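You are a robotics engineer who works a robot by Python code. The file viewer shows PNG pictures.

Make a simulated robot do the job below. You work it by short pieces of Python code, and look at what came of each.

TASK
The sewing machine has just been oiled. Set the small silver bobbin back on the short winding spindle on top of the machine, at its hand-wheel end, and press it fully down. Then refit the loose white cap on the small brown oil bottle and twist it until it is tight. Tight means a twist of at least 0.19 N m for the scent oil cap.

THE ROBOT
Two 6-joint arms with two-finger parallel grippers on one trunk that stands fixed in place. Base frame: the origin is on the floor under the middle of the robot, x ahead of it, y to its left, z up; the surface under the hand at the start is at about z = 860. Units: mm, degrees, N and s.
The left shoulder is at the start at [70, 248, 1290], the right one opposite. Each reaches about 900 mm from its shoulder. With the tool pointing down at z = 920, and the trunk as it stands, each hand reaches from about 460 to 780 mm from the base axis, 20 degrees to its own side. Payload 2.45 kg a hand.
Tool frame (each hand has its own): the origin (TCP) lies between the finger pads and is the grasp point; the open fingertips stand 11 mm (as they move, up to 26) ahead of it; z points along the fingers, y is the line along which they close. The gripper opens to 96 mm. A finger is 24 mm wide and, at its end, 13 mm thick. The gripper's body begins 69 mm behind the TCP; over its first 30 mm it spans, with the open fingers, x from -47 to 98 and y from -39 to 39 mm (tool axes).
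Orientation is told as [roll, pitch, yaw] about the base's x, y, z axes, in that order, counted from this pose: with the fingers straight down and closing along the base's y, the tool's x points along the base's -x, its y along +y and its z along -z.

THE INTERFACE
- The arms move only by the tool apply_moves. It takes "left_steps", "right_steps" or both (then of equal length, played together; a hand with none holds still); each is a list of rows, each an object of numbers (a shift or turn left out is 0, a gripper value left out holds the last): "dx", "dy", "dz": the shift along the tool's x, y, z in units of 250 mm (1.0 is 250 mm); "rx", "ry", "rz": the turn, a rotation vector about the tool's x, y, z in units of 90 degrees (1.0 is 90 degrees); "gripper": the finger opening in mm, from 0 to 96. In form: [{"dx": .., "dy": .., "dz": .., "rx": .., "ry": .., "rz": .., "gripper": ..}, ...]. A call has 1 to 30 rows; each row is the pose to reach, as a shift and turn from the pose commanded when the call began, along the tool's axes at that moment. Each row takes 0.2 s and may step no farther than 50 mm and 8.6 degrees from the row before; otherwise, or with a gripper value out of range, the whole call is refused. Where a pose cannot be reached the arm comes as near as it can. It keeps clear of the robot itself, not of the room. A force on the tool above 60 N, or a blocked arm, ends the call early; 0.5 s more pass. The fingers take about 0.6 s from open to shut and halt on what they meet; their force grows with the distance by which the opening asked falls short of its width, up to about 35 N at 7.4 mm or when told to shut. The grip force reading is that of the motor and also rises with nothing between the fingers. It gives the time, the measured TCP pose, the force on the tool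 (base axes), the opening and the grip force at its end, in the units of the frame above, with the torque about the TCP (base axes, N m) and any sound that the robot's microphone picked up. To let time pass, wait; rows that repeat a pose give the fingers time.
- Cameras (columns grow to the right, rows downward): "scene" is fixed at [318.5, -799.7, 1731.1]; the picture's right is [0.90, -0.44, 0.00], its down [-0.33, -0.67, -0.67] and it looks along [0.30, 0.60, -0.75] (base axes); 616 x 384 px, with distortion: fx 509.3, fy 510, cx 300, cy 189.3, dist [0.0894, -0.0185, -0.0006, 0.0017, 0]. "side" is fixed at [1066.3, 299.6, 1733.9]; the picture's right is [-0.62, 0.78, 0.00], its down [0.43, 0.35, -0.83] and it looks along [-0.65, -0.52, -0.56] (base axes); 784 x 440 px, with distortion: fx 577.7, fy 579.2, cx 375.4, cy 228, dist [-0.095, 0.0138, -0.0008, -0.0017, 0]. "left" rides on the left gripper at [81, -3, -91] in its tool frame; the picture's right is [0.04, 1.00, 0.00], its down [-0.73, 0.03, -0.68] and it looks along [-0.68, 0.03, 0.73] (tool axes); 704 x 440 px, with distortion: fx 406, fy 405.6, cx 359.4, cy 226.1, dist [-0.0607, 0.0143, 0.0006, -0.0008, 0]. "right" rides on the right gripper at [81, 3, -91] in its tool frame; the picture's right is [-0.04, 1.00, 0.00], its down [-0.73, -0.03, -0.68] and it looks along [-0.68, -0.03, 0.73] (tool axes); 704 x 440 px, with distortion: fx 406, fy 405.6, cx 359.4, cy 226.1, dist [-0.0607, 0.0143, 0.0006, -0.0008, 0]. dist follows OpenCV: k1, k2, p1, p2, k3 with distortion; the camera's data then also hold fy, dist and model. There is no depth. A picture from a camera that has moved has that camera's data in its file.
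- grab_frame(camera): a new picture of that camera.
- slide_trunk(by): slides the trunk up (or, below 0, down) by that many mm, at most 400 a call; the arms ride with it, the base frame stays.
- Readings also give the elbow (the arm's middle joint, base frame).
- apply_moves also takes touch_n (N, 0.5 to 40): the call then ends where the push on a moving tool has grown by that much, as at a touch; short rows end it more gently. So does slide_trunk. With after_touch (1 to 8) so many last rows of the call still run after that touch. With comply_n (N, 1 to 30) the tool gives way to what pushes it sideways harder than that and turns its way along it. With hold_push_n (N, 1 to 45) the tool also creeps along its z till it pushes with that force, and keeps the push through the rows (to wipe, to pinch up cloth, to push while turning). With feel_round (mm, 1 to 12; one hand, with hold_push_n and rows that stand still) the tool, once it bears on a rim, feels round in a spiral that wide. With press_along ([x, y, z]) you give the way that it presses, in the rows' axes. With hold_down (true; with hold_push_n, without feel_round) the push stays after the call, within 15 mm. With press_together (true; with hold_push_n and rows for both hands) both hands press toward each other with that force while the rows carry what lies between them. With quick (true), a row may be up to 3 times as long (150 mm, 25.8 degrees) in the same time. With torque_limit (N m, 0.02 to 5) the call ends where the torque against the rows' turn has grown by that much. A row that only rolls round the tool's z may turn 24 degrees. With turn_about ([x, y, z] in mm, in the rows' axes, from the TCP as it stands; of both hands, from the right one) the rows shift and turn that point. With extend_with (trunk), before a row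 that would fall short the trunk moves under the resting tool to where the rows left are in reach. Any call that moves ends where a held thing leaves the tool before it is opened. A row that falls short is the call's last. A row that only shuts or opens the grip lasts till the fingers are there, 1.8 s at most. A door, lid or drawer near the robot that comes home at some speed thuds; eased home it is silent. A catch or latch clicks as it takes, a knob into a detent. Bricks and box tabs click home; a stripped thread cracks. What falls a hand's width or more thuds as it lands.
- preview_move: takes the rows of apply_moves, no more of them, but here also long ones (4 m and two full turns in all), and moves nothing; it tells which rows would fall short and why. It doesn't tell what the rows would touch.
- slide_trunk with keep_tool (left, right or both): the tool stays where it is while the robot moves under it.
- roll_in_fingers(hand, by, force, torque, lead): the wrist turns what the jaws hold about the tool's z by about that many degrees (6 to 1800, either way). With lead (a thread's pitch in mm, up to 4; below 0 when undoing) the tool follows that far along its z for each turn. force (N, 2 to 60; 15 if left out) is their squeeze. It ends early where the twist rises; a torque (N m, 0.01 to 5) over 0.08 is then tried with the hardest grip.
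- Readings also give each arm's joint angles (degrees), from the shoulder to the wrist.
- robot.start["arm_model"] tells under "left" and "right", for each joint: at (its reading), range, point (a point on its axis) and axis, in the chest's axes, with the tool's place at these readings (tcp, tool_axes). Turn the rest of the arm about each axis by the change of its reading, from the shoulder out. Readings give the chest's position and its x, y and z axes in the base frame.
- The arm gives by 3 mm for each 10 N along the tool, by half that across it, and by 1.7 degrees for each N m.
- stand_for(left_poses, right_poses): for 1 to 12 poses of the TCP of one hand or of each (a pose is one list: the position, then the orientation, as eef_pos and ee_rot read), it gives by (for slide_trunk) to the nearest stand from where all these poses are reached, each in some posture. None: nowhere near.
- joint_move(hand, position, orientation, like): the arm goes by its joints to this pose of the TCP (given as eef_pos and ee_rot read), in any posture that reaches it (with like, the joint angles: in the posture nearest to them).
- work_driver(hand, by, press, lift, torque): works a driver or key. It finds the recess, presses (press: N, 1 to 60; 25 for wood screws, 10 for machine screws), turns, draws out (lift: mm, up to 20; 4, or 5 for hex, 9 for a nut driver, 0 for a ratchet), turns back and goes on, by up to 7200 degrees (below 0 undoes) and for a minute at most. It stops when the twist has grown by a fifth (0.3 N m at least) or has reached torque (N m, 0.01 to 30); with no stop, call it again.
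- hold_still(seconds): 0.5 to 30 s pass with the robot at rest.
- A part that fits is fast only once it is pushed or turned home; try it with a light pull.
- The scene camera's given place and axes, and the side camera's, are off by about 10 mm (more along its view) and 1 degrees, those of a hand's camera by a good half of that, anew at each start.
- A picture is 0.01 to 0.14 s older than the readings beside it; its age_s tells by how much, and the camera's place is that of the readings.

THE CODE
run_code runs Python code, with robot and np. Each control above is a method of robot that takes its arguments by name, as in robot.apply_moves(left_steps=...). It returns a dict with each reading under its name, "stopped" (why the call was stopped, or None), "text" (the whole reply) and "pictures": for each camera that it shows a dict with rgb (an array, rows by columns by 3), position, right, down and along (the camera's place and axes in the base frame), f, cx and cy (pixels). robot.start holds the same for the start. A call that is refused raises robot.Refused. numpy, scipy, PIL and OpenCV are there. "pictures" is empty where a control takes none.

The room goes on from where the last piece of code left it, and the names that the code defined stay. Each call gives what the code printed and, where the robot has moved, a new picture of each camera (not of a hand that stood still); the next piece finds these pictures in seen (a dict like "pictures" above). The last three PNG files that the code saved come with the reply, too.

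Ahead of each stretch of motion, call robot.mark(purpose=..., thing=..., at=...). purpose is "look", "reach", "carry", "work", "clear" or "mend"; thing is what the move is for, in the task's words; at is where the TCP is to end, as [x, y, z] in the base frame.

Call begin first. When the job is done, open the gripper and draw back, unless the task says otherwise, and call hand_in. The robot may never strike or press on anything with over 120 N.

Request:
begin()

```text
The code runs in /workdir/runs/start0.
t: 0.0
left_eef_pos: [564.1, 248.5, 1321.9]
left_ee_rot: [0.0, 0.1, 0.0]
left_contact_force: [0.4, 0.4, 0.3]
left_moment: [0.03, 0.03, -0.01]
left_width: 95.9
left_finger_force: 0.1
left_joint angles: [154.9, 0.0, 0.0, 86.6, 0.0, -68.1, 0.0]
left_elbow: [259.5, 245.4, 1617.8]
right_eef_pos: [563.9, -248.1, 1323.9]
right_ee_rot: [0.0, 0.1, 0.0]
right_contact_force: [-1.0, 0.0, -0.6]
right_moment: [0.01, -0.04, 0.0]
right_width: 96.0
right_finger_force: 0.1
right_joint angles: [155.0, 0.0, 0.0, 86.4, 0.0, -68.4, 0.0]
right_elbow: [258.0, -248.4, 1615.7]
trunk travel left (down, up): [-774.0, 66.0]
chest position: [5.2, 0.1, 1289.9]
chest axes: [[1.0, 0.0, -0.0037], [0.0, 1.0, 0.0], [0.0037, 0.0, 1.0]]
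at 0 s; pictures: scene, right, left, side
```

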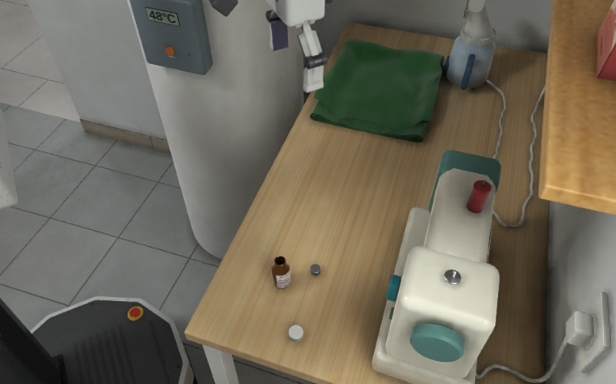

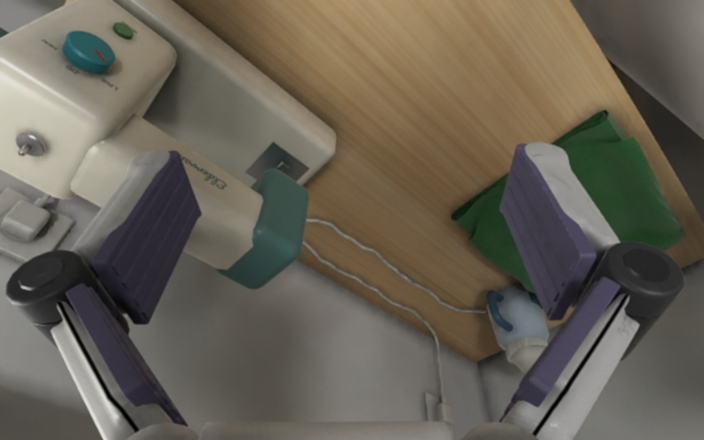

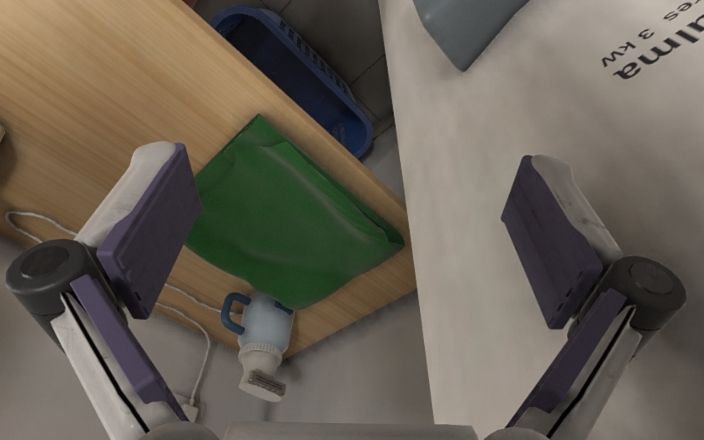

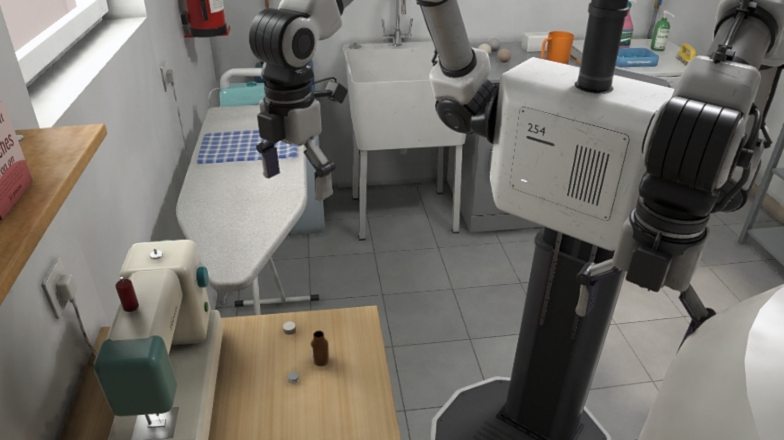

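```python
import cv2, json
from PIL import Image
S=robot.start
print([k for k in S.keys()])
for k,p in S['pictures'].items():
    print(k,{a:(b if a!='rgb' else b.shape) for a,b in p.items()})
print(S['arm_model'])
def crop(p,box,s,name):
    im=Image.fromarray(p['rgb']).crop(box)
    im=im.resize((im.width*s,im.height*s),Image.BICUBIC); im.save(name)
P=S['pictures']
crop(P['scene'],(250,240,350,350),8,'a.png')
crop(P['side'],(260,305,360,395),8,'b.png')
crop(P['scene'],(370,230,510,384),6,'c.png')
```

```text
['stopped', 'text', 't', 'left_eef_pos', 'left_ee_rot', 'left_contact_force', 'left_moment', 'left_width', 'left_finger_force', 'left_joint angles', 'left_elbow', 'right_eef_pos', 'right_ee_rot', 'right_contact_force', 'right_moment', 'right_width', 'right_finger_force', 'right_joint angles', 'right_elbow', 'trunk travel left (down, up)', 'chest position', 'chest axes', 'pictures', 'arm_model']
scene {'position': array([ 318.5, -799.7, 1731.1]), 'right': array([ 0.8959, -0.4443,  0.    ]), 'down': array([-0.3311, -0.6676, -0.6668]), 'along': array([ 0.2963,  0.5974, -0.7452]), 'f': 509.3, 'cx': 300.0, 'cy': 189.3, 'fy': 510.0, 'dist': array([ 0.0894, -0.0185, -0.0006,  0.0017,  0.    ]), 'model': 'radial', 'age_s': 0.019, 'rgb': (384, 616, 3)}
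right {'position': array([ 483.4, -243.2, 1413.8]), 'right': array([ 3.930e-02,  9.992e-01, -4.000e-04]), 'down': array([ 0.7337, -0.0286,  0.6789]), 'along': array([ 0.6783, -0.027 , -0.7343]), 'f': 406.0, 'cx': 359.4, 'cy': 226.1, 'fy': 405.6, 'dist': array([-0.0607,  0.0143,  0.0006, -0.0008,  0.    ]), 'model': 'radial', 'age_s': 0.015, 'rgb': (440, 704, 3)}
left {'position': array([ 482.5,  244.9, 1412.4]), 'right': array([-0.0399,  0.9992, -0.0011]), 'down': array([0.7344, 0.03  , 0.678 ]), 'along': array([ 0.6776,  0.0262, -0.7349]), 'f': 406.0, 'cx': 359.4, 'cy': 226.1, 'fy': 405.6, 'dist': array([-0.0607,  0.0143,  0.0006, -0.0008,  0.    ]), 'model': 'radial', 'age_s': 0.021, 'rgb': (440, 704, 3)}
side {'position': array([1066.3,  299.6, 1733.9]), 'right': array([-0.6232,  0.7821,  0.    ]), 'down': array([ 0.4348,  0.3464, -0.8312]), 'along': array([-0.6501, -0.518 , -0.5559]), 'f': 577.7, 'cx': 375.4, 'cy': 228.0, 'fy': 579.2, 'dist': array([-0.095 ,  0.0138, -0.0008, -0.0017,  0.    ]), 'model': 'radial', 'age_s': 0.015, 'rgb': (440, 784, 3)}
{'left': {'at': [154.87, 0.01, 0.0, 86.58, 0.0, -68.14, 0.0], 'range': [[-66.0, 170.0], [-23.0, 147.0], [0.0, 0.0], [2.0, 144.0], [-164.0, 164.0], [-115.0, 115.0], [-172.0, 172.0]], 'point': [[65.2, 175.9, 0.5], [65.2, 248.3, 0.5], [112.7, 248.3, 102.7], [251.6, 248.3, 328.3], [355.6, 248.3, 320.6], [552.5, 248.3, 243.1], [552.9, 248.3, 188.1]], 'axis': [[0.0, -1.0, 0.0], [-0.9069, 0.0, 0.4212], [0.0, 0.0, 0.0], [0.0, 1.0, -0.0001], [-0.9305, 0.0, 0.3663], [0.0, -1.0, 0.0001], [-0.0064, 0.0001, 1.0]], 'slides': [False, False, False, False, False, False, False], 'tcp': [553.9, 248.3, 36.5], 'tool_axes': [[-1.0, 0.0, -0.0064], [0.0, 1.0, -0.0001], [0.0064, -0.0001, -1.0]]}, 'right': {'at': [154.95, 0.01, 0.0, 86.36, 0.0,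 -68.43, 0.0], 'range': [[-66.0, 170.0], [-23.0, 147.0], [0.0, 0.0], [2.0, 144.0], [-164.0, 164.0], [-115.0, 115.0], [-172.0, 172.0]], 'point': [[65.2, -175.9, 0.5], [65.2, -248.2, 0.5], [112.5, -248.2, 102.8], [251.2, -248.2, 328.5], [355.2, -248.2, 321.4], [552.5, -248.2, 244.9], [552.9, -248.2, 189.9]], 'axis': [[0.0, -1.0, 0.0], [0.9075, 0.0, -0.42], [0.0, 0.0, 0.0], [0.0, 1.0, 0.0001], [0.9323, 0.0, -0.3616], [0.0, -1.0, 0.0], [0.0065, 0.0, -1.0]], 'slides': [False, False, False, False, False, False, False], 'tcp': [553.9, -248.2, 38.3], 'tool_axes': [[-1.0, 0.0, -0.0065], [0.0, 1.0, 0.0], [0.0065, 0.0, -1.0]]}}
at 0 s; pictures: a.png, b.png, c.png
```

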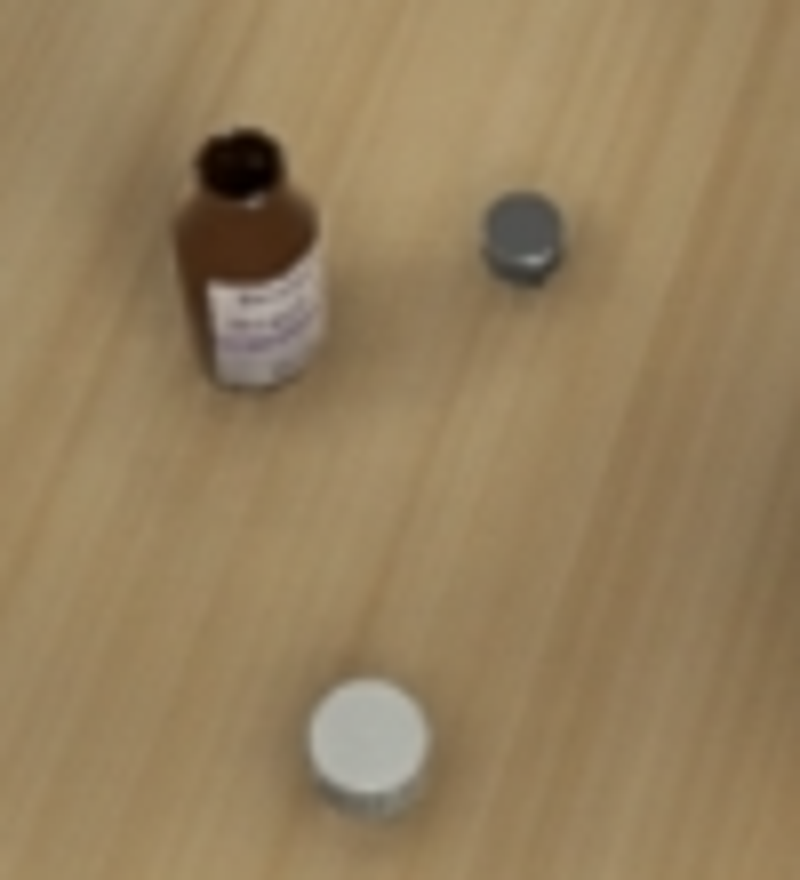

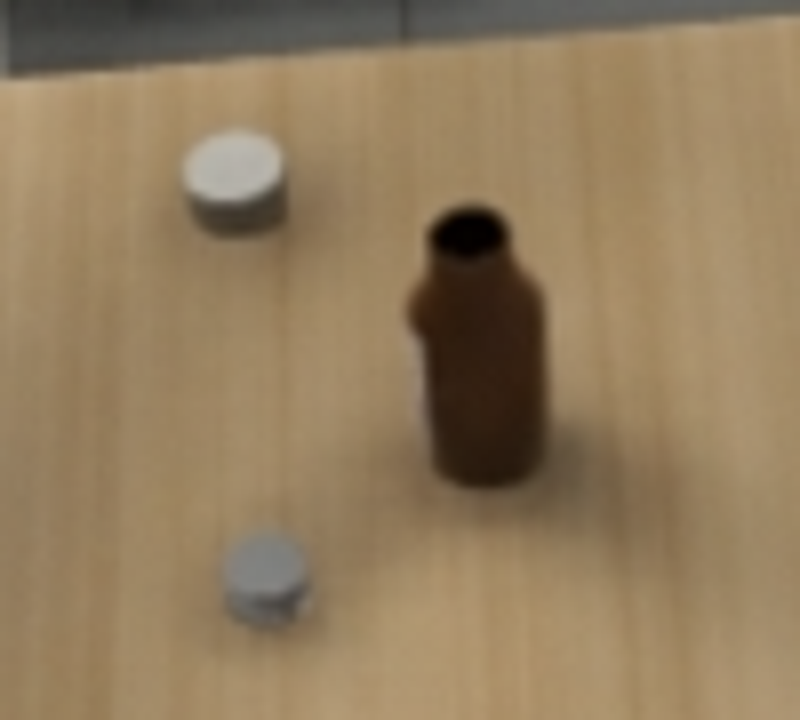

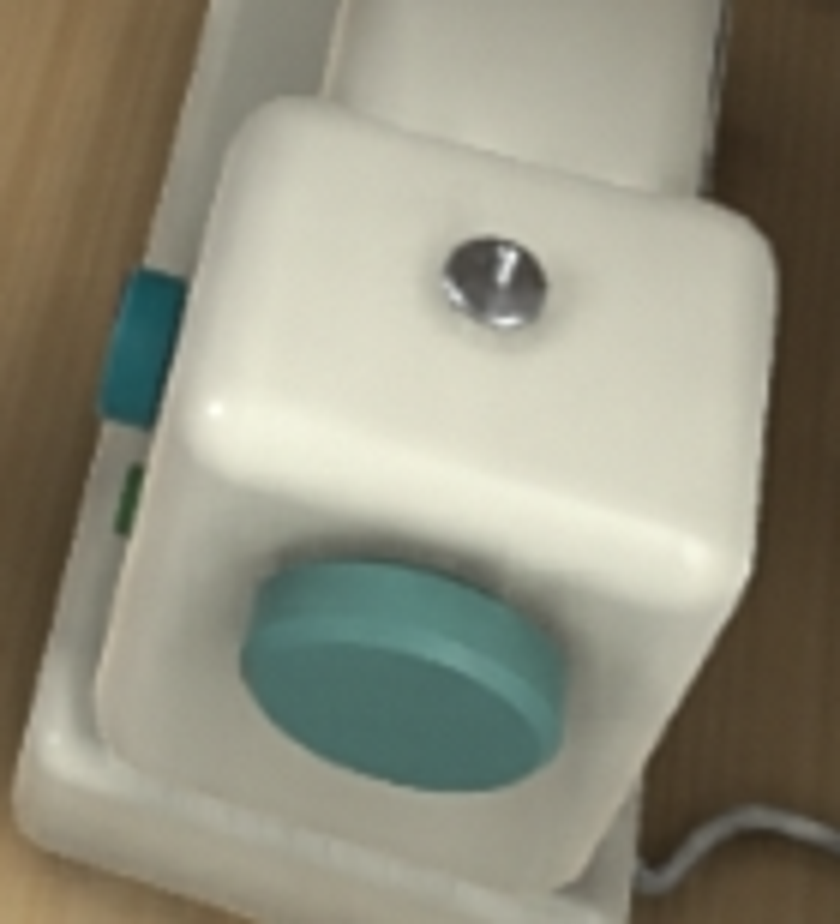

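```python
def ray(p,uv):
    K=np.array([[p['f'],0,p['cx']],[0,p.get('fy',p['f']),p['cy']],[0,0,1]])
    n=cv2.undistortPointsIter(np.array([[uv]],float),K,np.array(p['dist'],float),None,None,(3,50,1e-9))[0,0]
    d=n[0]*np.array(p['right'])+n[1]*np.array(p['down'])+np.array(p['along'])
    return np.array(p['position'],float),d/np.linalg.norm(d)
def proj(p,X):
    X=np.atleast_2d(np.array(X,float))-np.array(p['position'])
    R=np.array([p['right'],p['down'],p['along']])
    c=X@R.T
    K=np.array([[p['f'],0,p['cx']],[0,p.get('fy',p['f']),p['cy']],[0,0,1]])
    uv,_=cv2.projectPoints(c,np.zeros(3),np.zeros(3),K,np.array(p['dist'],float))
    return uv[:,0,:].squeeze()
def tri(*obs):
    A=np.zeros((3,3));b=np.zeros(3);rs=[]
    for p,uv in obs:
        o,d=ray(p,uv);M=np.eye(3)-np.outer(d,d);A+=M;b+=M@o;rs.append((o,d))
    X=np.linalg.solve(A,b)
    return X.round(1),[round(float(np.linalg.norm(np.cross(X-o,d))),1) for o,d in rs]
def onz(p,uv,z):
    o,d=ray(p,uv);return (o+d*(z-o[2])/d[2]).round(1)
def c2(box,s,uv): return (box[0]+(uv[0]+.5)/s-.5,box[1]+(uv[1]+.5)/s-.5)
sc,si=P['scene'],P['side']
A=lambda uv:c2((250,240),8,uv);B=lambda uv:c2((260,305),8,uv)
print('mouth',tri((sc,A((240,163))),(si,B((469,233)))))
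print('cap top',tri((sc,A((369,736))),(si,B((234,166)))))
print('bobbin top',tri((sc,A((523,227))),(si,B((266,564)))))
print('corner',tri((sc,(186,333)),(si,(377,306))))
crop(P['side'],(115,225,215,305),8,'a.png')
crop(P['right'],(0,110,80,180),10,'b.png')
crop(P['scene'],(430,260,480,300),16,'c.png')
```

```text
mouth (array([ 510.6, -299.8,  943.9]), [12.5, 12.5])
cap top (array([ 487.6, -412.3,  883.2]), [13.0, 13.0])
bobbin top (array([ 579.9, -308.6,  881.4]), [13.6, 13.6])
corner (array([ 311.5, -315.2,  865.8]), [15.3, 15.3])
at 0 s; pictures: a.png, b.png, c.png
```

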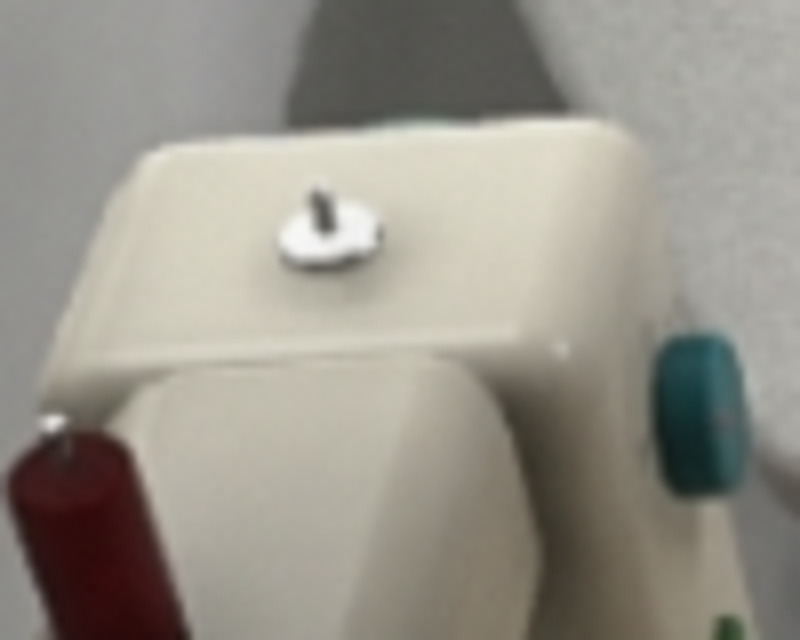

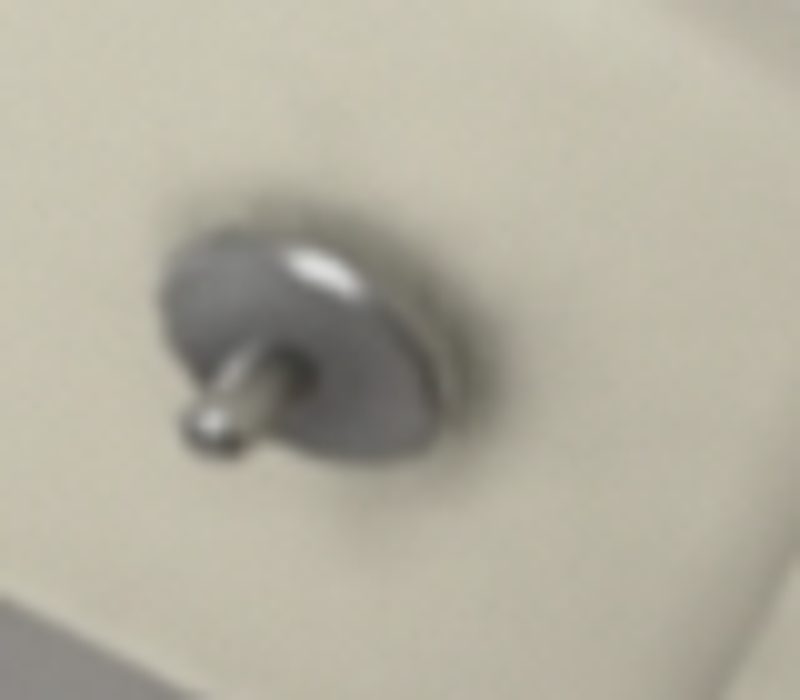

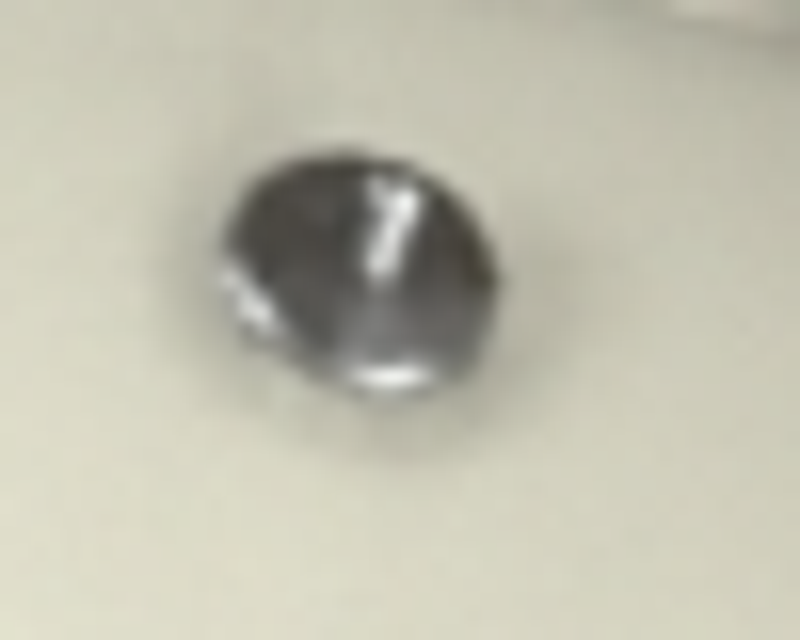

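```python
rc,lc=P['right'],P['left']
print('disk',tri((sc,c2((430,260),16,(360,268))),(si,c2((115,225),8,(329,232))),(rc,c2((0,110),10,(297,347)))))
print('disk',tri((sc,c2((430,260),16,(360,268))),(rc,c2((0,110),10,(297,347)))))
print('disk',tri((si,c2((115,225),8,(329,232))),(rc,c2((0,110),10,(297,347)))))
crop(sc,(0,0,616,384),3,'a.png');crop(si,(0,0,784,440),2,'b.png');crop(rc,(0,0,704,440),2,'c.png')
```

```text
disk (array([ 663.1, -544.2, 1114.6]), [16.3, 6.5, 10.5])
disk (array([ 667.4, -547.1, 1112.3]), [13.2, 13.2])
disk (array([ 654.9, -545.2, 1108.9]), [1.1, 1.1])
at 0 s; pictures: a.png, b.png, c.png
```

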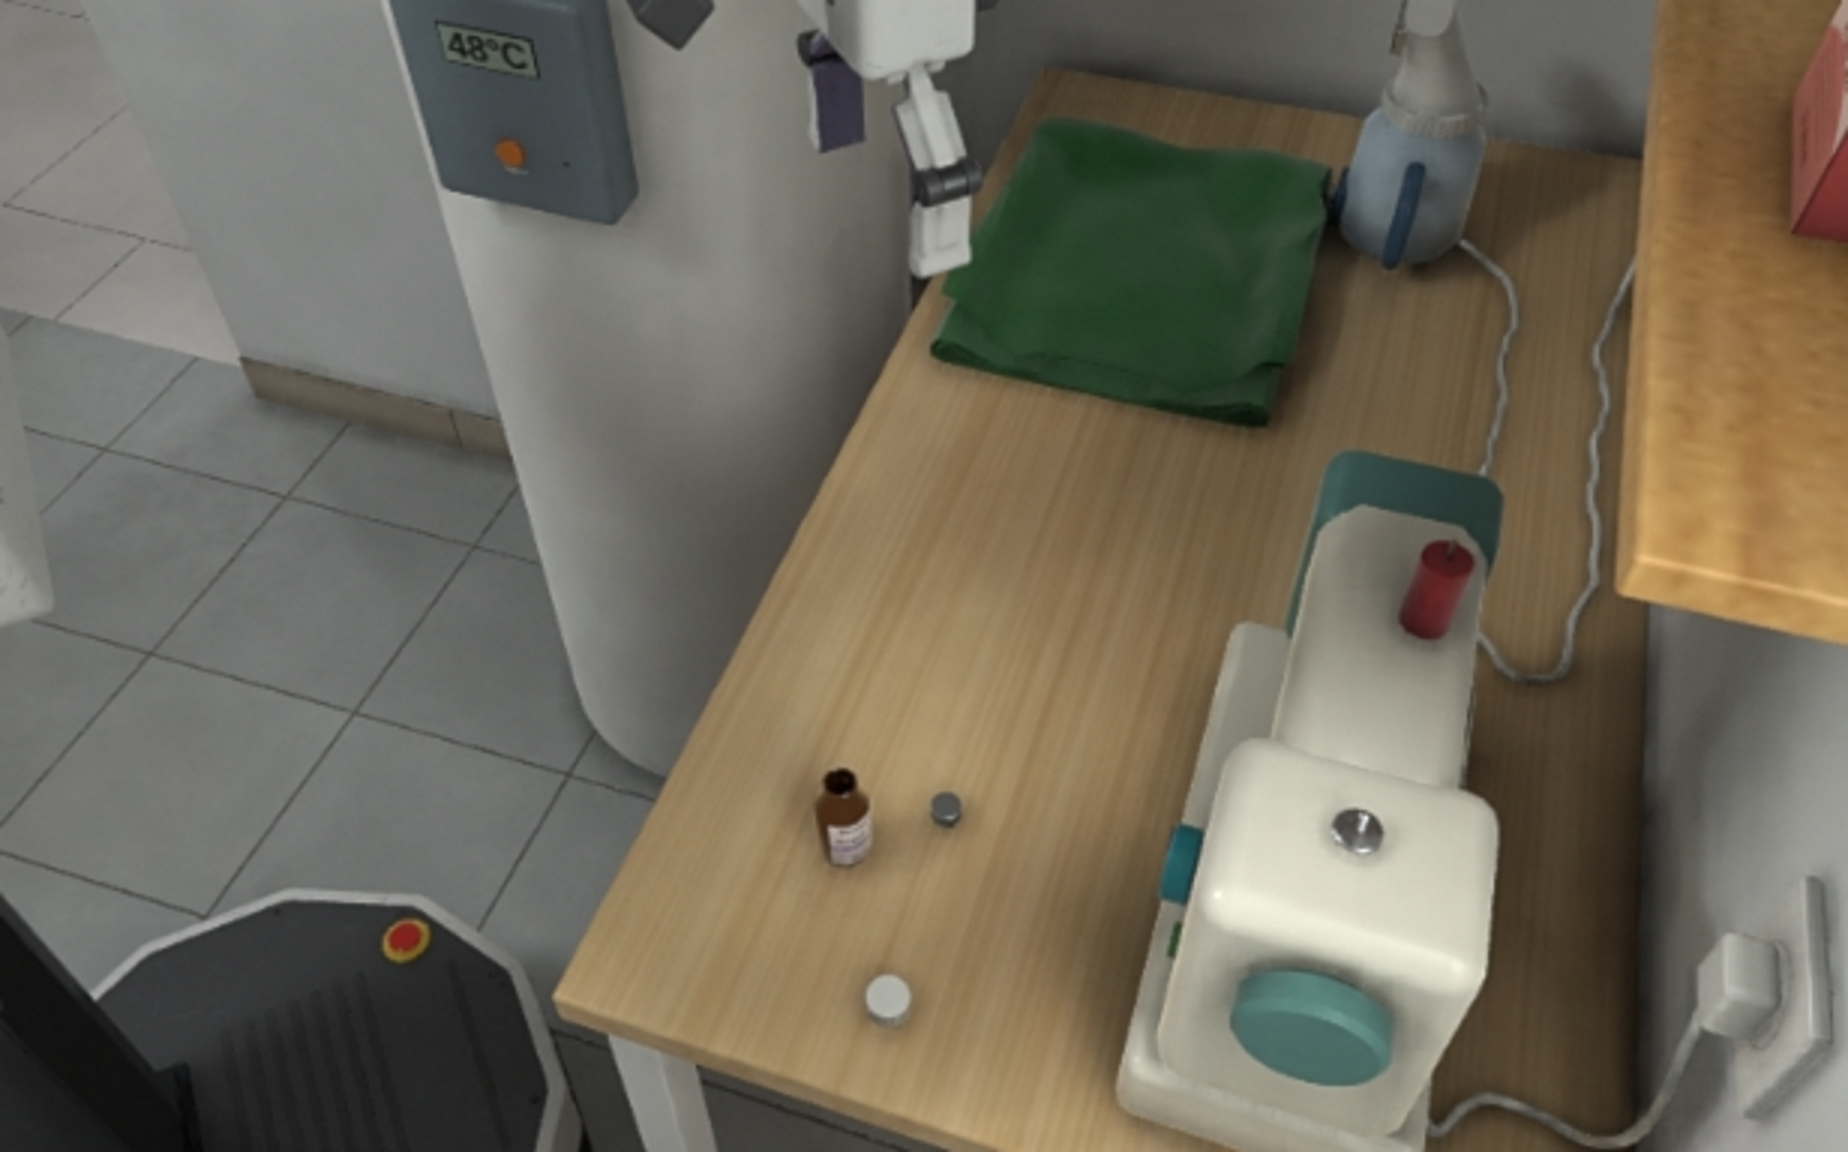

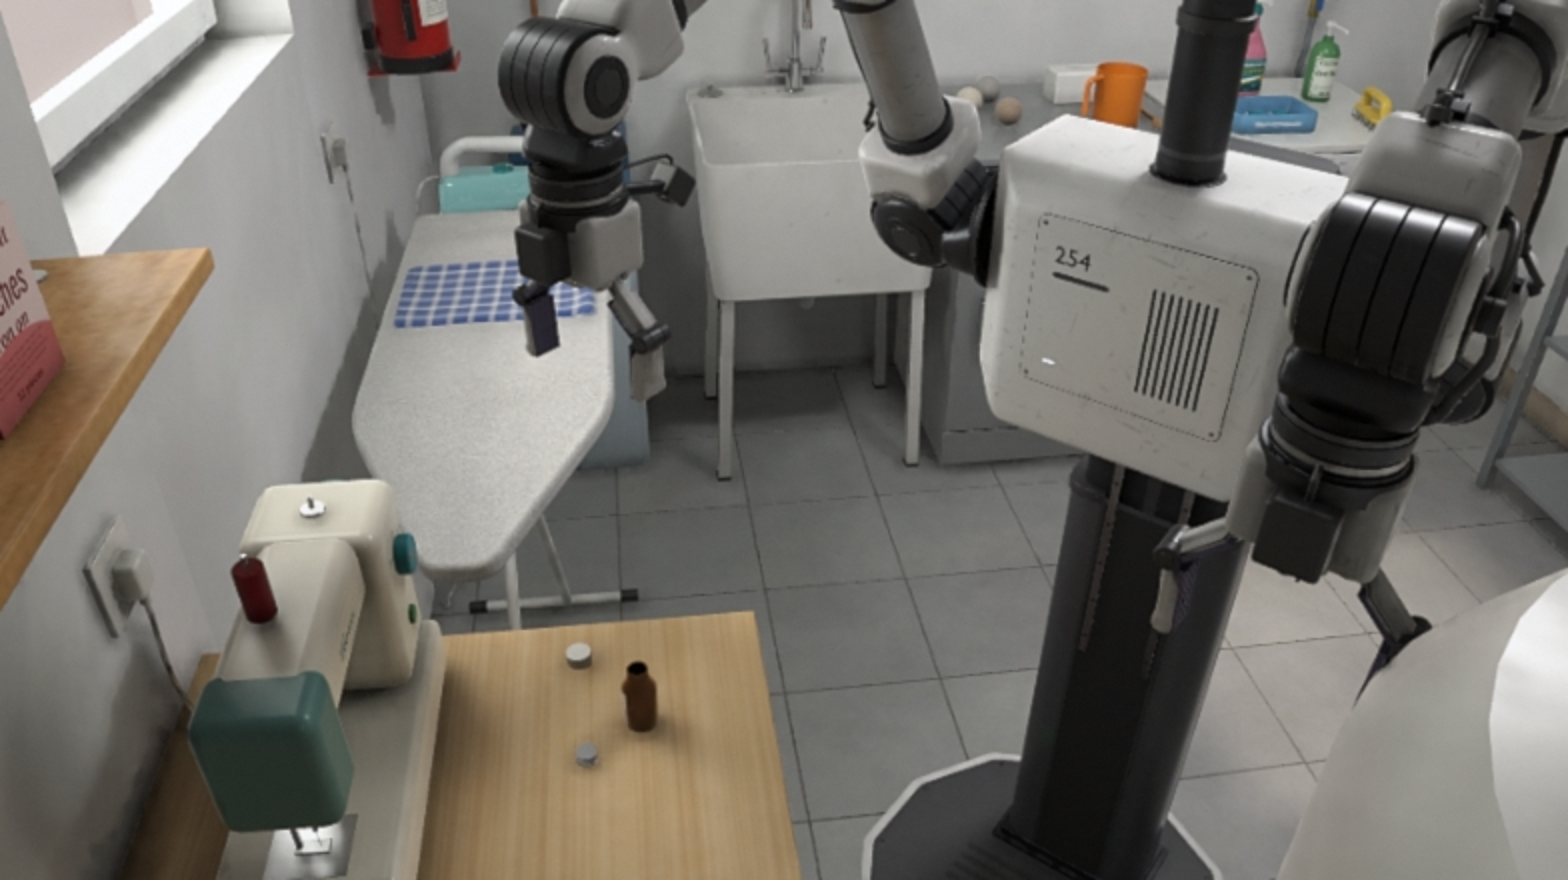

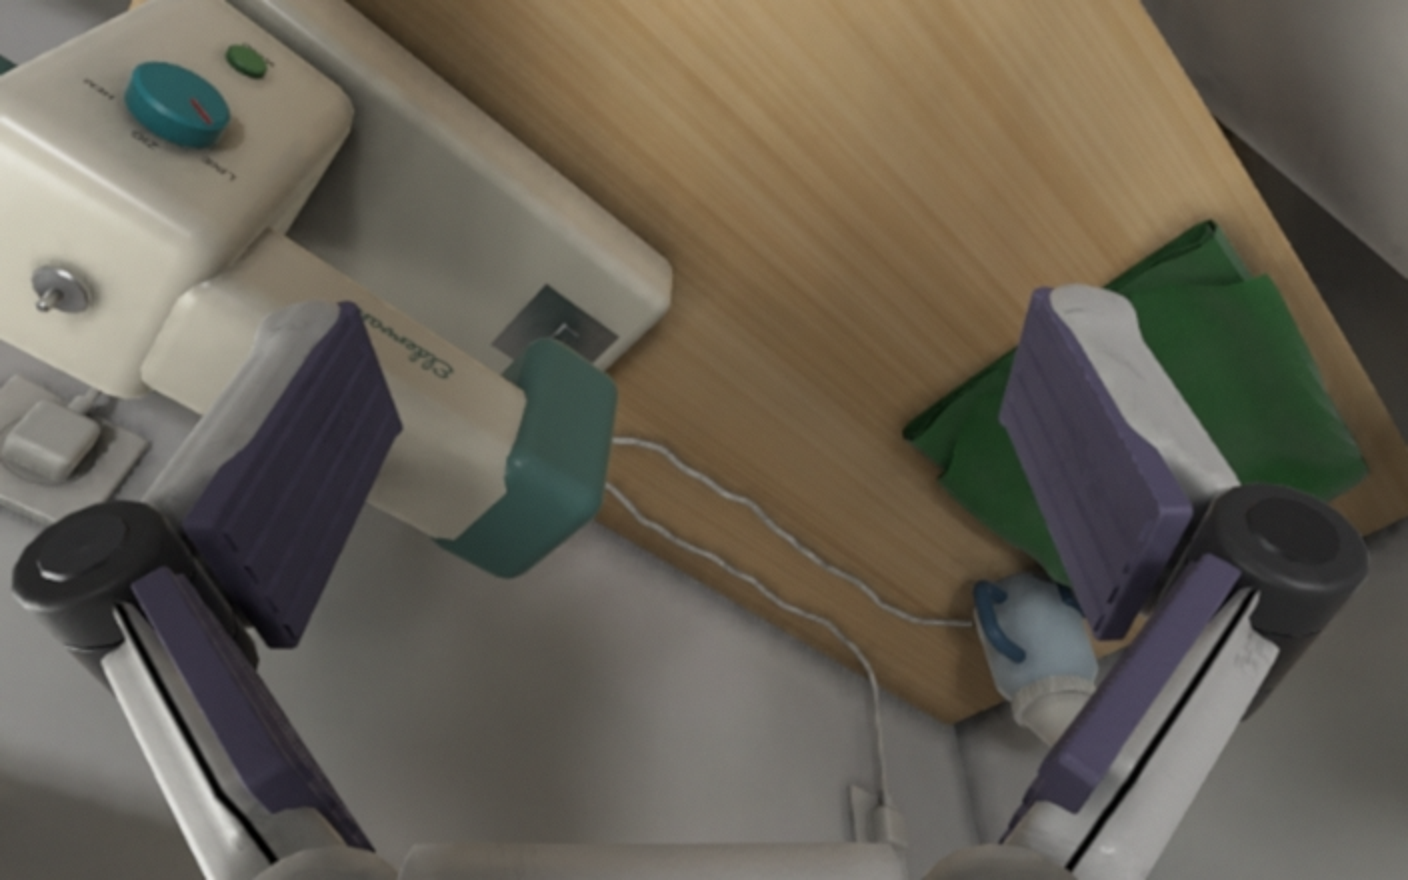

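```python
from scipy.spatial.transform import Rotation as Ro
from scipy.optimize import least_squares
def adj(p,v):
    q=dict(p);R=Ro.from_rotvec(np.radians(v[3:6])).as_matrix()
    q['position']=np.array(p['position'])+v[:3]
    for k in('right','down','along'):q[k]=R@np.array(p[k])
    return q
s3=lambda u,v:c2((0,0),3,(u,v));s2=lambda u,v:c2((0,0),2,(u,v))
obs={'mouth':{'scene':A((240,163)),'side':B((469,233))},
'cap':{'scene':A((369,736)),'side':B((234,166))},
'bob':{'scene':A((523,227)),'side':B((266,564))},
'tc':{'scene':s3(554,997),'side':s2(754,612)},
'disk':{'scene':c2((430,260),16,(360,268)),'side':c2((115,225),8,(329,232)),'right':c2((0,110),10,(297,347))},
'pin':{'scene':s3(1453,541),'side':s2(243,556)},
'shelf':{'scene':s3(1637,558),'side':s2(207,249)},
'cl1':{'scene':s3(932,350),'right':s2(1213,222),'left':(260,115)},
'cl2':{'scene':s3(1268,421),'right':s2(905,435)},
'btn':{'scene':s3(1172,942),'right':s2(245,58),'side':s2(413,613)},
'f1':{'scene':s3(842,147),'side':s2(547,352)},
'f2':{'scene':s3(946,271),'side':s2(543,350)},
}
del obs['f1'],obs['f2']
names=list(obs);cams=['scene','side','right','left']
X0=[tri(*[(P[c],uv) for c,uv in obs[n].items()])[0] for n in names]
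tR=np.array(S['right_eef_pos'])
def res(x):
    r=[];C={c:adj(P[c],x[6*i:6*i+6]) for i,c in enumerate(cams)}
    for i,c in enumerate(cams):
        k=1 if i<2 else .5
        r+=list(x[6*i:6*i+3]/(8*k))+list(x[6*i+3:6*i+6]/(.7*k))
    X=x[24:].reshape(-1,3)
    for n,Xn in zip(names,X):
        for c,uv in obs[n].items(): r+=list((proj(C[c],Xn)-uv)/(1.5 if n.startswith('cl') else .6))
    r.append((X[names.index('tc')][2]-860)/4)
    r+=list((proj(C['scene'],tR+[0,48,-11])-s3(842,147))/1.5)
    r+=list((proj(C['side'],tR+[0,-48,-11])-s2(547,352))/1.5)
    return np.array(r)
sol=least_squares(res,np.r_[np.zeros(24),np.ravel(X0)])
print(sol.x[:24].reshape(4,6).round(2),sol.cost)
for n,X in zip(names,sol.x[24:].reshape(-1,3)):print(n,X.round(1))
C={c:adj(P[c],sol.x[6*i:6*i+6]) for i,c in enumerate(cams)}
zs=sol.x[24:].reshape(-1,3)[names.index('shelf')][2]
print('shelf edge',onz(C['scene'],s3(1665,0),zs),onz(C['scene'],s3(1847,598),zs),onz(C['side'],s2(0,570),zs))
print('table far',onz(C['scene'],s3(1045,68),860),onz(C['right'],s2(955,722),860),onz(C['side'],s2(200,655),860))
print('machine base',onz(C['right'],s2(672,285),880),onz(C['scene'],s3(1120,1090),880))
print('bottle base',onz(C['scene'],A((262,345)),860),onz(C['side'],B((487,445)),860))
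```

```text
[[-9.48  3.03 -1.7   0.46  0.93  0.12]
 [ 3.33  1.15 -0.06 -0.04 -0.2  -0.27]
 [ 4.19  1.62  0.25 -0.04 -0.08  0.33]
 [ 1.16 -0.03  0.62 -0.01 -0.11  0.02]] 4.270457414013743
mouth [ 498.4 -294.7  937. ]
cap [ 475.  -407.3  875.6]
bob [ 568.  -303.1  873.5]
tc [ 296.4 -308.8  860.6]
disk [ 659.  -538.3 1112.6]
pin [ 769.5 -449.8 1169.6]
shelf [ 663.6 -596.4 1354.3]
cl1 [768.9 110.9 873.5]
cl2 [973.1 -92.2 871.6]
btn [ 606.7 -493.   973.9]
shelf edge [ 921.8 -337.7 1354.3] [ 706.5 -637.3 1354.3] [ 958.9 -297.9 1354.3]
table far [1089.7  476.8  860. ] [1513.2   45.8  860. ] [ 732.2 -742.2  860. ]
machine base [ 808.6 -288.6  880. ] [ 566.9 -518.6  880. ]
bottle base [ 499.3 -296.6  860. ] [ 496.6 -296.7  860. ]
at 0 s; pictures: none, as the robot has not moved
```

```python
R0=np.diag([-1.,1,-1])
def Rof(rpy): return Ro.from_euler('xyz',rpy,degrees=True).as_matrix()@R0
def rpyof(R): return Ro.from_matrix(R@R0.T).as_euler('xyz',degrees=True)
def pose(r,h): return np.array(r[h+'_eef_pos'],float),Rof(r[h+'_ee_rot'])
def intool(p,r,h):
    t,R=pose(r,h);q=dict(p);q['position']=R.T@(np.array(p['position'])-t)
    for k in('right','down','along'):q[k]=R.T@np.array(p[k])
    return q
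ct=intool(rc,S,'right');print(ct['position'],ct['right'],ct['down'],ct['along'])
def onx(p,uv,x):
    o,d=ray(p,uv);return (o+d*(x-o[0])/d[0]).round(1)
for n,uv,x in[('padtipL near',(356,303),11),('padtipR near',(1034,288),11),('padtipL far',(402,428),-11),('padtipR far',(999,417),-11),('knuckR',(1293,532),17),('knuckL',(85,545),17),('knuckR out',(1367,560),15),('knuckL out',(14,580),15),('padbase R',(1190,508),11),('tip outer',(1130,303),11)]:
    print(n,onx(ct,s2(*uv),x))
print('box',tri((C['scene'],s3(612,222)),(C['left'],(463,70))))
AM=S['arm_model']
def fk(h,q,chest=None,axes=None):
    m=AM[h];T=np.eye(4);pts=[]
    for i in range(7):
        a=np.array(m['axis'][i]);p=np.array(m['point'][i])
        pts.append((T@np.r_[p,1])[:3])
        if np.linalg.norm(a)<.5: continue
        R=Ro.from_rotvec(a/np.linalg.norm(a)*np.radians(q[i]-m['at'][i])).as_matrix()
        M=np.eye(4);M[:3,:3]=R;M[:3,3]=p-R@p;T=T@M
    t=(T@np.r_[m['tcp'],1])[:3];R=T[:3,:3]@np.array(m['tool_axes']).T
    c=np.array(S['chest position'] if chest is None else chest);Ax=np.array(S['chest axes'] if axes is None else axes).T
    return c+Ax@t,Ax@R,np.array([c+Ax@p for p in pts])
def ik(h,t,R,q0,chest=None):
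    idx=[0,1,3,4,5,6];rg=np.array(AM[h]['range'])[idx]
    def f(x):
        q=np.zeros(7);q[idx]=x;a,b,_=fk(h,q,chest)
        return np.r_[a-t,300*Ro.from_matrix(b@R.T).as_rotvec()]
    s=least_squares(f,np.clip(np.array(q0,float)[idx],rg[:,0]+.01,rg[:,1]-.01),bounds=(rg[:,0],rg[:,1]))
    q=np.zeros(7);q[idx]=s.x;return q,np.linalg.norm(s.fun)
print(fk('right',S['right_joint angles']))
q0=S['right_joint angles']
for t,rpy in[((565,-298,889),(0,-14,-65)),((655,-534,1142),(0,-14,-45)),((475,-407,890),(0,0,-20)),((498,-295,955),(0,0,0))]:
    q,e=ik('right',np.array(t),Rof(rpy),q0);print(q.round(0),round(e,1),fk('right',q)[2][[3,5]].round(0))
```

```text
[ 80.65678241   4.9        -89.75936414] [-3.93006383e-02  9.99200000e-01  3.31407986e-04] [-0.73251398 -0.0286     -0.68017951] [-0.67958056 -0.027       0.73311503]
padtipL near [ 11.  -58.1  24.5]
padtipR near [11.  52.4 22. ]
padtipL far [-11.  -55.1  18. ]
padtipR far [-11.   49.5  16.2]
knuckR [ 17.   61.7 -35.6]
knuckL [ 17.  -67.7 -33.1]
knuckR out [ 15.   69.3 -38. ]
knuckL out [ 15.  -75.5 -36.3]
padbase R [ 11.   56.9 -26.3]
tip outer [11. 66. 17.]
box (array([620. , 371.8, 922.3]), [48.1, 48.1])
(array([ 559.11502218, -248.05820756, 1326.36684487]), array([[-1.00002185e+00, -7.38232812e-05,  3.49815358e-03],
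       [-7.43772309e-05,  9.99999985e-01, -1.57928114e-04],
       [-3.49814187e-03, -1.58185064e-04, -1.00002184e+00]]), array([[  70.40185   , -175.8       , 1290.15876   ],
       [  70.40185   , -248.1       , 1290.15876   ],
       [ 117.99122027, -248.08032914, 1392.3253169 ],
       [ 257.3297429 , -248.03441258, 1617.63380485],
       [ 361.30477742, -248.02791801, 1610.16715129],
       [ 558.33520352, -248.0255838 , 1532.97152822],
       [ 558.57010206, -248.03426673, 1477.9701995 ]]))
[109.   1.   0.  94. -57. -15. 120.] 0.0 [[ 436. -253. 1383.]
 [ 544. -253. 1089.]]
[129.  29.   0.  68. -31. -48.  39.] 0.0 [[ 345. -428. 1475.]
 [ 620. -499. 1342.]]
[114.  29.   0. 104. -56. -13.  49.] 0.0 [[ 385. -428. 1395.]
 [ 475. -407. 1097.]]
[122.   9.   0. 110. -22. -13.  14.] 0.0 [[ 402. -307. 1459.]
 [ 498. -295. 1162.]]
at 0 s; pictures: none, as the robot has not moved
```

```python
from scipy.spatial.transform import Slerp
from scipy.interpolate import PchipInterpolator, CubicSpline
cmd={h:pose(S,h) for h in('left','right')};grip={'left':96.,'right':96.}
last=S;LOG=[]
def torow(h,t,R,g=None):
    t0,Rc=cmd[h];d=Rc.T@(np.array(t)-t0)/250;r=np.degrees(Ro.from_matrix(Rc.T@R).as_rotvec())/90
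    o=dict(dx=float(d[0]),dy=float(d[1]),dz=float(d[2]),rx=float(r[0]),ry=float(r[1]),rz=float(r[2]))
    if g is not None:o['gripper']=float(g)
    return o
def path(h,wps,g=None,step=42,ang=7.5,n=None):
    ts=np.array([cmd[h][0]]+[np.array(w[0],float) for w in wps]);Rs=Ro.from_matrix([cmd[h][1]]+[w[1] for w in wps])
    L=[max(np.linalg.norm(ts[i+1]-ts[i])/step,np.degrees((Rs[i].inv()*Rs[i+1]).magnitude())/ang,1e-3) for i in range(len(ts)-1)]
    s=np.r_[0,np.cumsum(L)];f=CubicSpline(s,ts,bc_type='natural');sl=Slerp(s,Rs)
    if n is None:n=max(2,int(np.ceil(s[-1]*1.3)))
    u=np.arange(1,n+1)/n;e=.4*u+.6*(3*u**2-2*u**3);ss=np.minimum(e*s[-1],s[-1])
    return [(f(x),sl(x).as_matrix(),None if g is None else grip[h]+(g-grip[h])*k) for x,k in zip(ss,u)]
def show(r,hs=('right',)):
    print('t',r.get('t'),'stopped',r['stopped'])
    for h in hs:print(h,{k[len(h)+1:]:v for k,v in r.items() if k.startswith(h+'_')})
def run(**kw):
    global last
    pl={h:kw.pop(h) for h in('left','right') if h in kw}
    r=robot.apply_moves(**{h+'_steps':[torow(h,*p) for p in pl[h]] for h in pl},**kw)
    for h in pl:
        if r['stopped'] or any(k in kw for k in('hold_push_n','comply_n')):cmd[h]=pose(r,h)
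        else:cmd[h]=(np.array(pl[h][-1][0]),pl[h][-1][1])
        if pl[h][-1][2] is not None:grip[h]=pl[h][-1][2]
    last=r;LOG.append(r);print(r['text']);return r
def prev(**pl):
    print(robot.preview_move(**{h+'_steps':[torow(h,*p) for p in pl[h]] for h in pl})['text'])
Rg=Rof((0,-14,-60));bob=np.array([568,-303,860.])
tg=bob+[0,0,5]-25*Rg[:,2]
w1=tg-150*Rg[:,2]
pl=path('right',[(w1,Rg)],g=46)
print(len(pl),w1);prev(right=pl)
robot.mark(purpose='reach',thing='small silver bobbin',at=tg.round().tolist())
r1=run(right=pl)
print(r1['pictures'].keys())
```

```text
11 [ 546.83183414 -266.33566122 1034.8017521 ]
every row is in reach
t: 3.4
left_eef_pos: [564.4, 248.2, 1322.0]
left_ee_rot: [0.0, 0.1, 0.0]
left_contact_force: [0.8, -0.4, -0.2]
left_moment: [-0.02, -0.01, -0.01]
left_width: 95.9
left_finger_force: 0.0
left_joint angles: [154.9, -0.1, 0.0, 86.5, 0.1, -68.3, 0.0]
left_elbow: [259.5, 245.4, 1617.8]
right_eef_pos: [546.6, -265.5, 1034.1]
right_ee_rot: [0.1, -14.2, -60.1]
right_contact_force: [-0.2, 0.5, 0.5]
right_moment: [0.03, -0.01, -0.01]
right_width: 46.5
right_finger_force: 0.0
right_joint angles: [131.5, -4.9, 0.0, 109.8, -32.8, -17.6, 94.9]
right_elbow: [370.5, -218.0, 1510.4]
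right joints allow a turn about the tool's z of: [80.0, -260.0]
trunk travel left (down, up): [-774.0, 66.0]
chest position: [5.5, 0.2, 1289.9]
chest axes: [[1.0, 0.0, -0.004], [0.0, 1.0, -0.0001], [0.004, 0.0001, 1.0]]
dict_keys([])
at 3 s; pictures: scene, right, side
```

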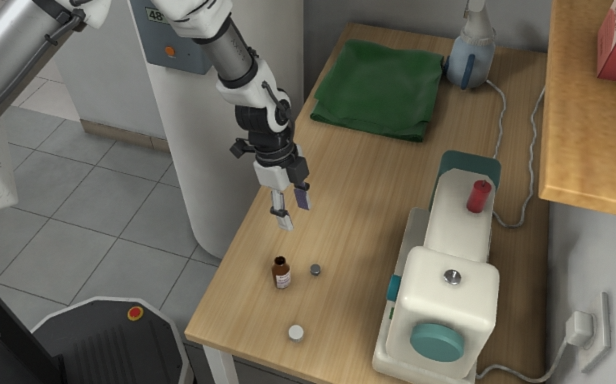

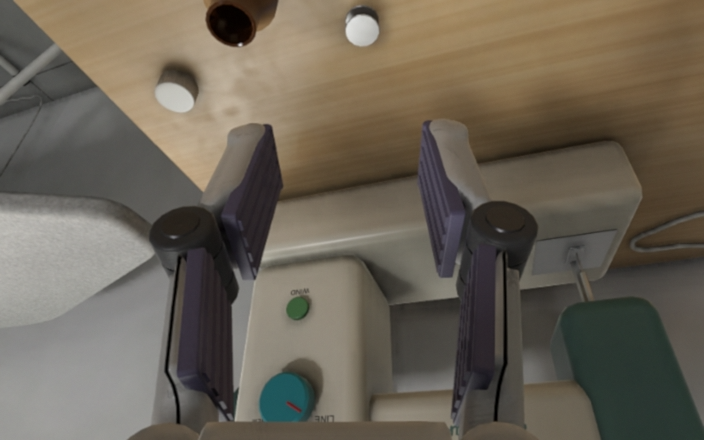

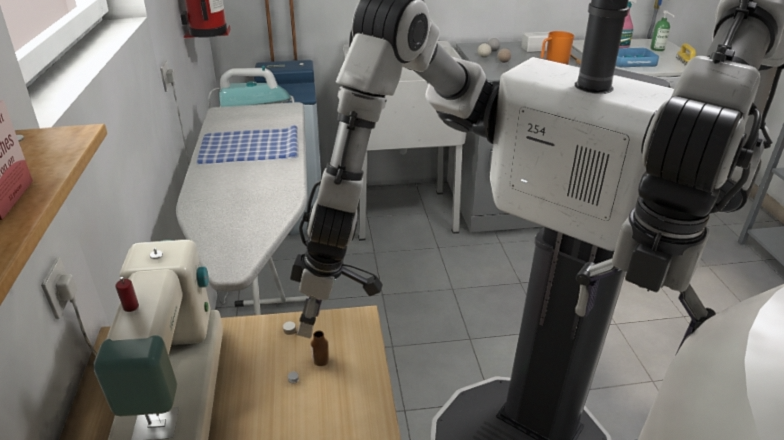

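```python
V1=dict(seen);p1=V1['right']
ct1=intool(p1,r1,'right');print(ct1['position'],ct1['right'],ct1['down'],ct1['along'])
crop(p1,(140,0,400,130),6,'a.png');crop(p1,(140,100,560,300),4,'b.png');crop(p1,(240,270,360,440),6,'c.png')
```

```text
[ 82.44866675   2.07069588 -90.07407823] [-3.92191528e-02  9.99250987e-01  1.14994776e-04] [-0.73440995 -0.02868539 -0.67811285] [-0.67761365 -0.02681834  0.73493503]
at 3 s; pictures: a.png, b.png, c.png
```

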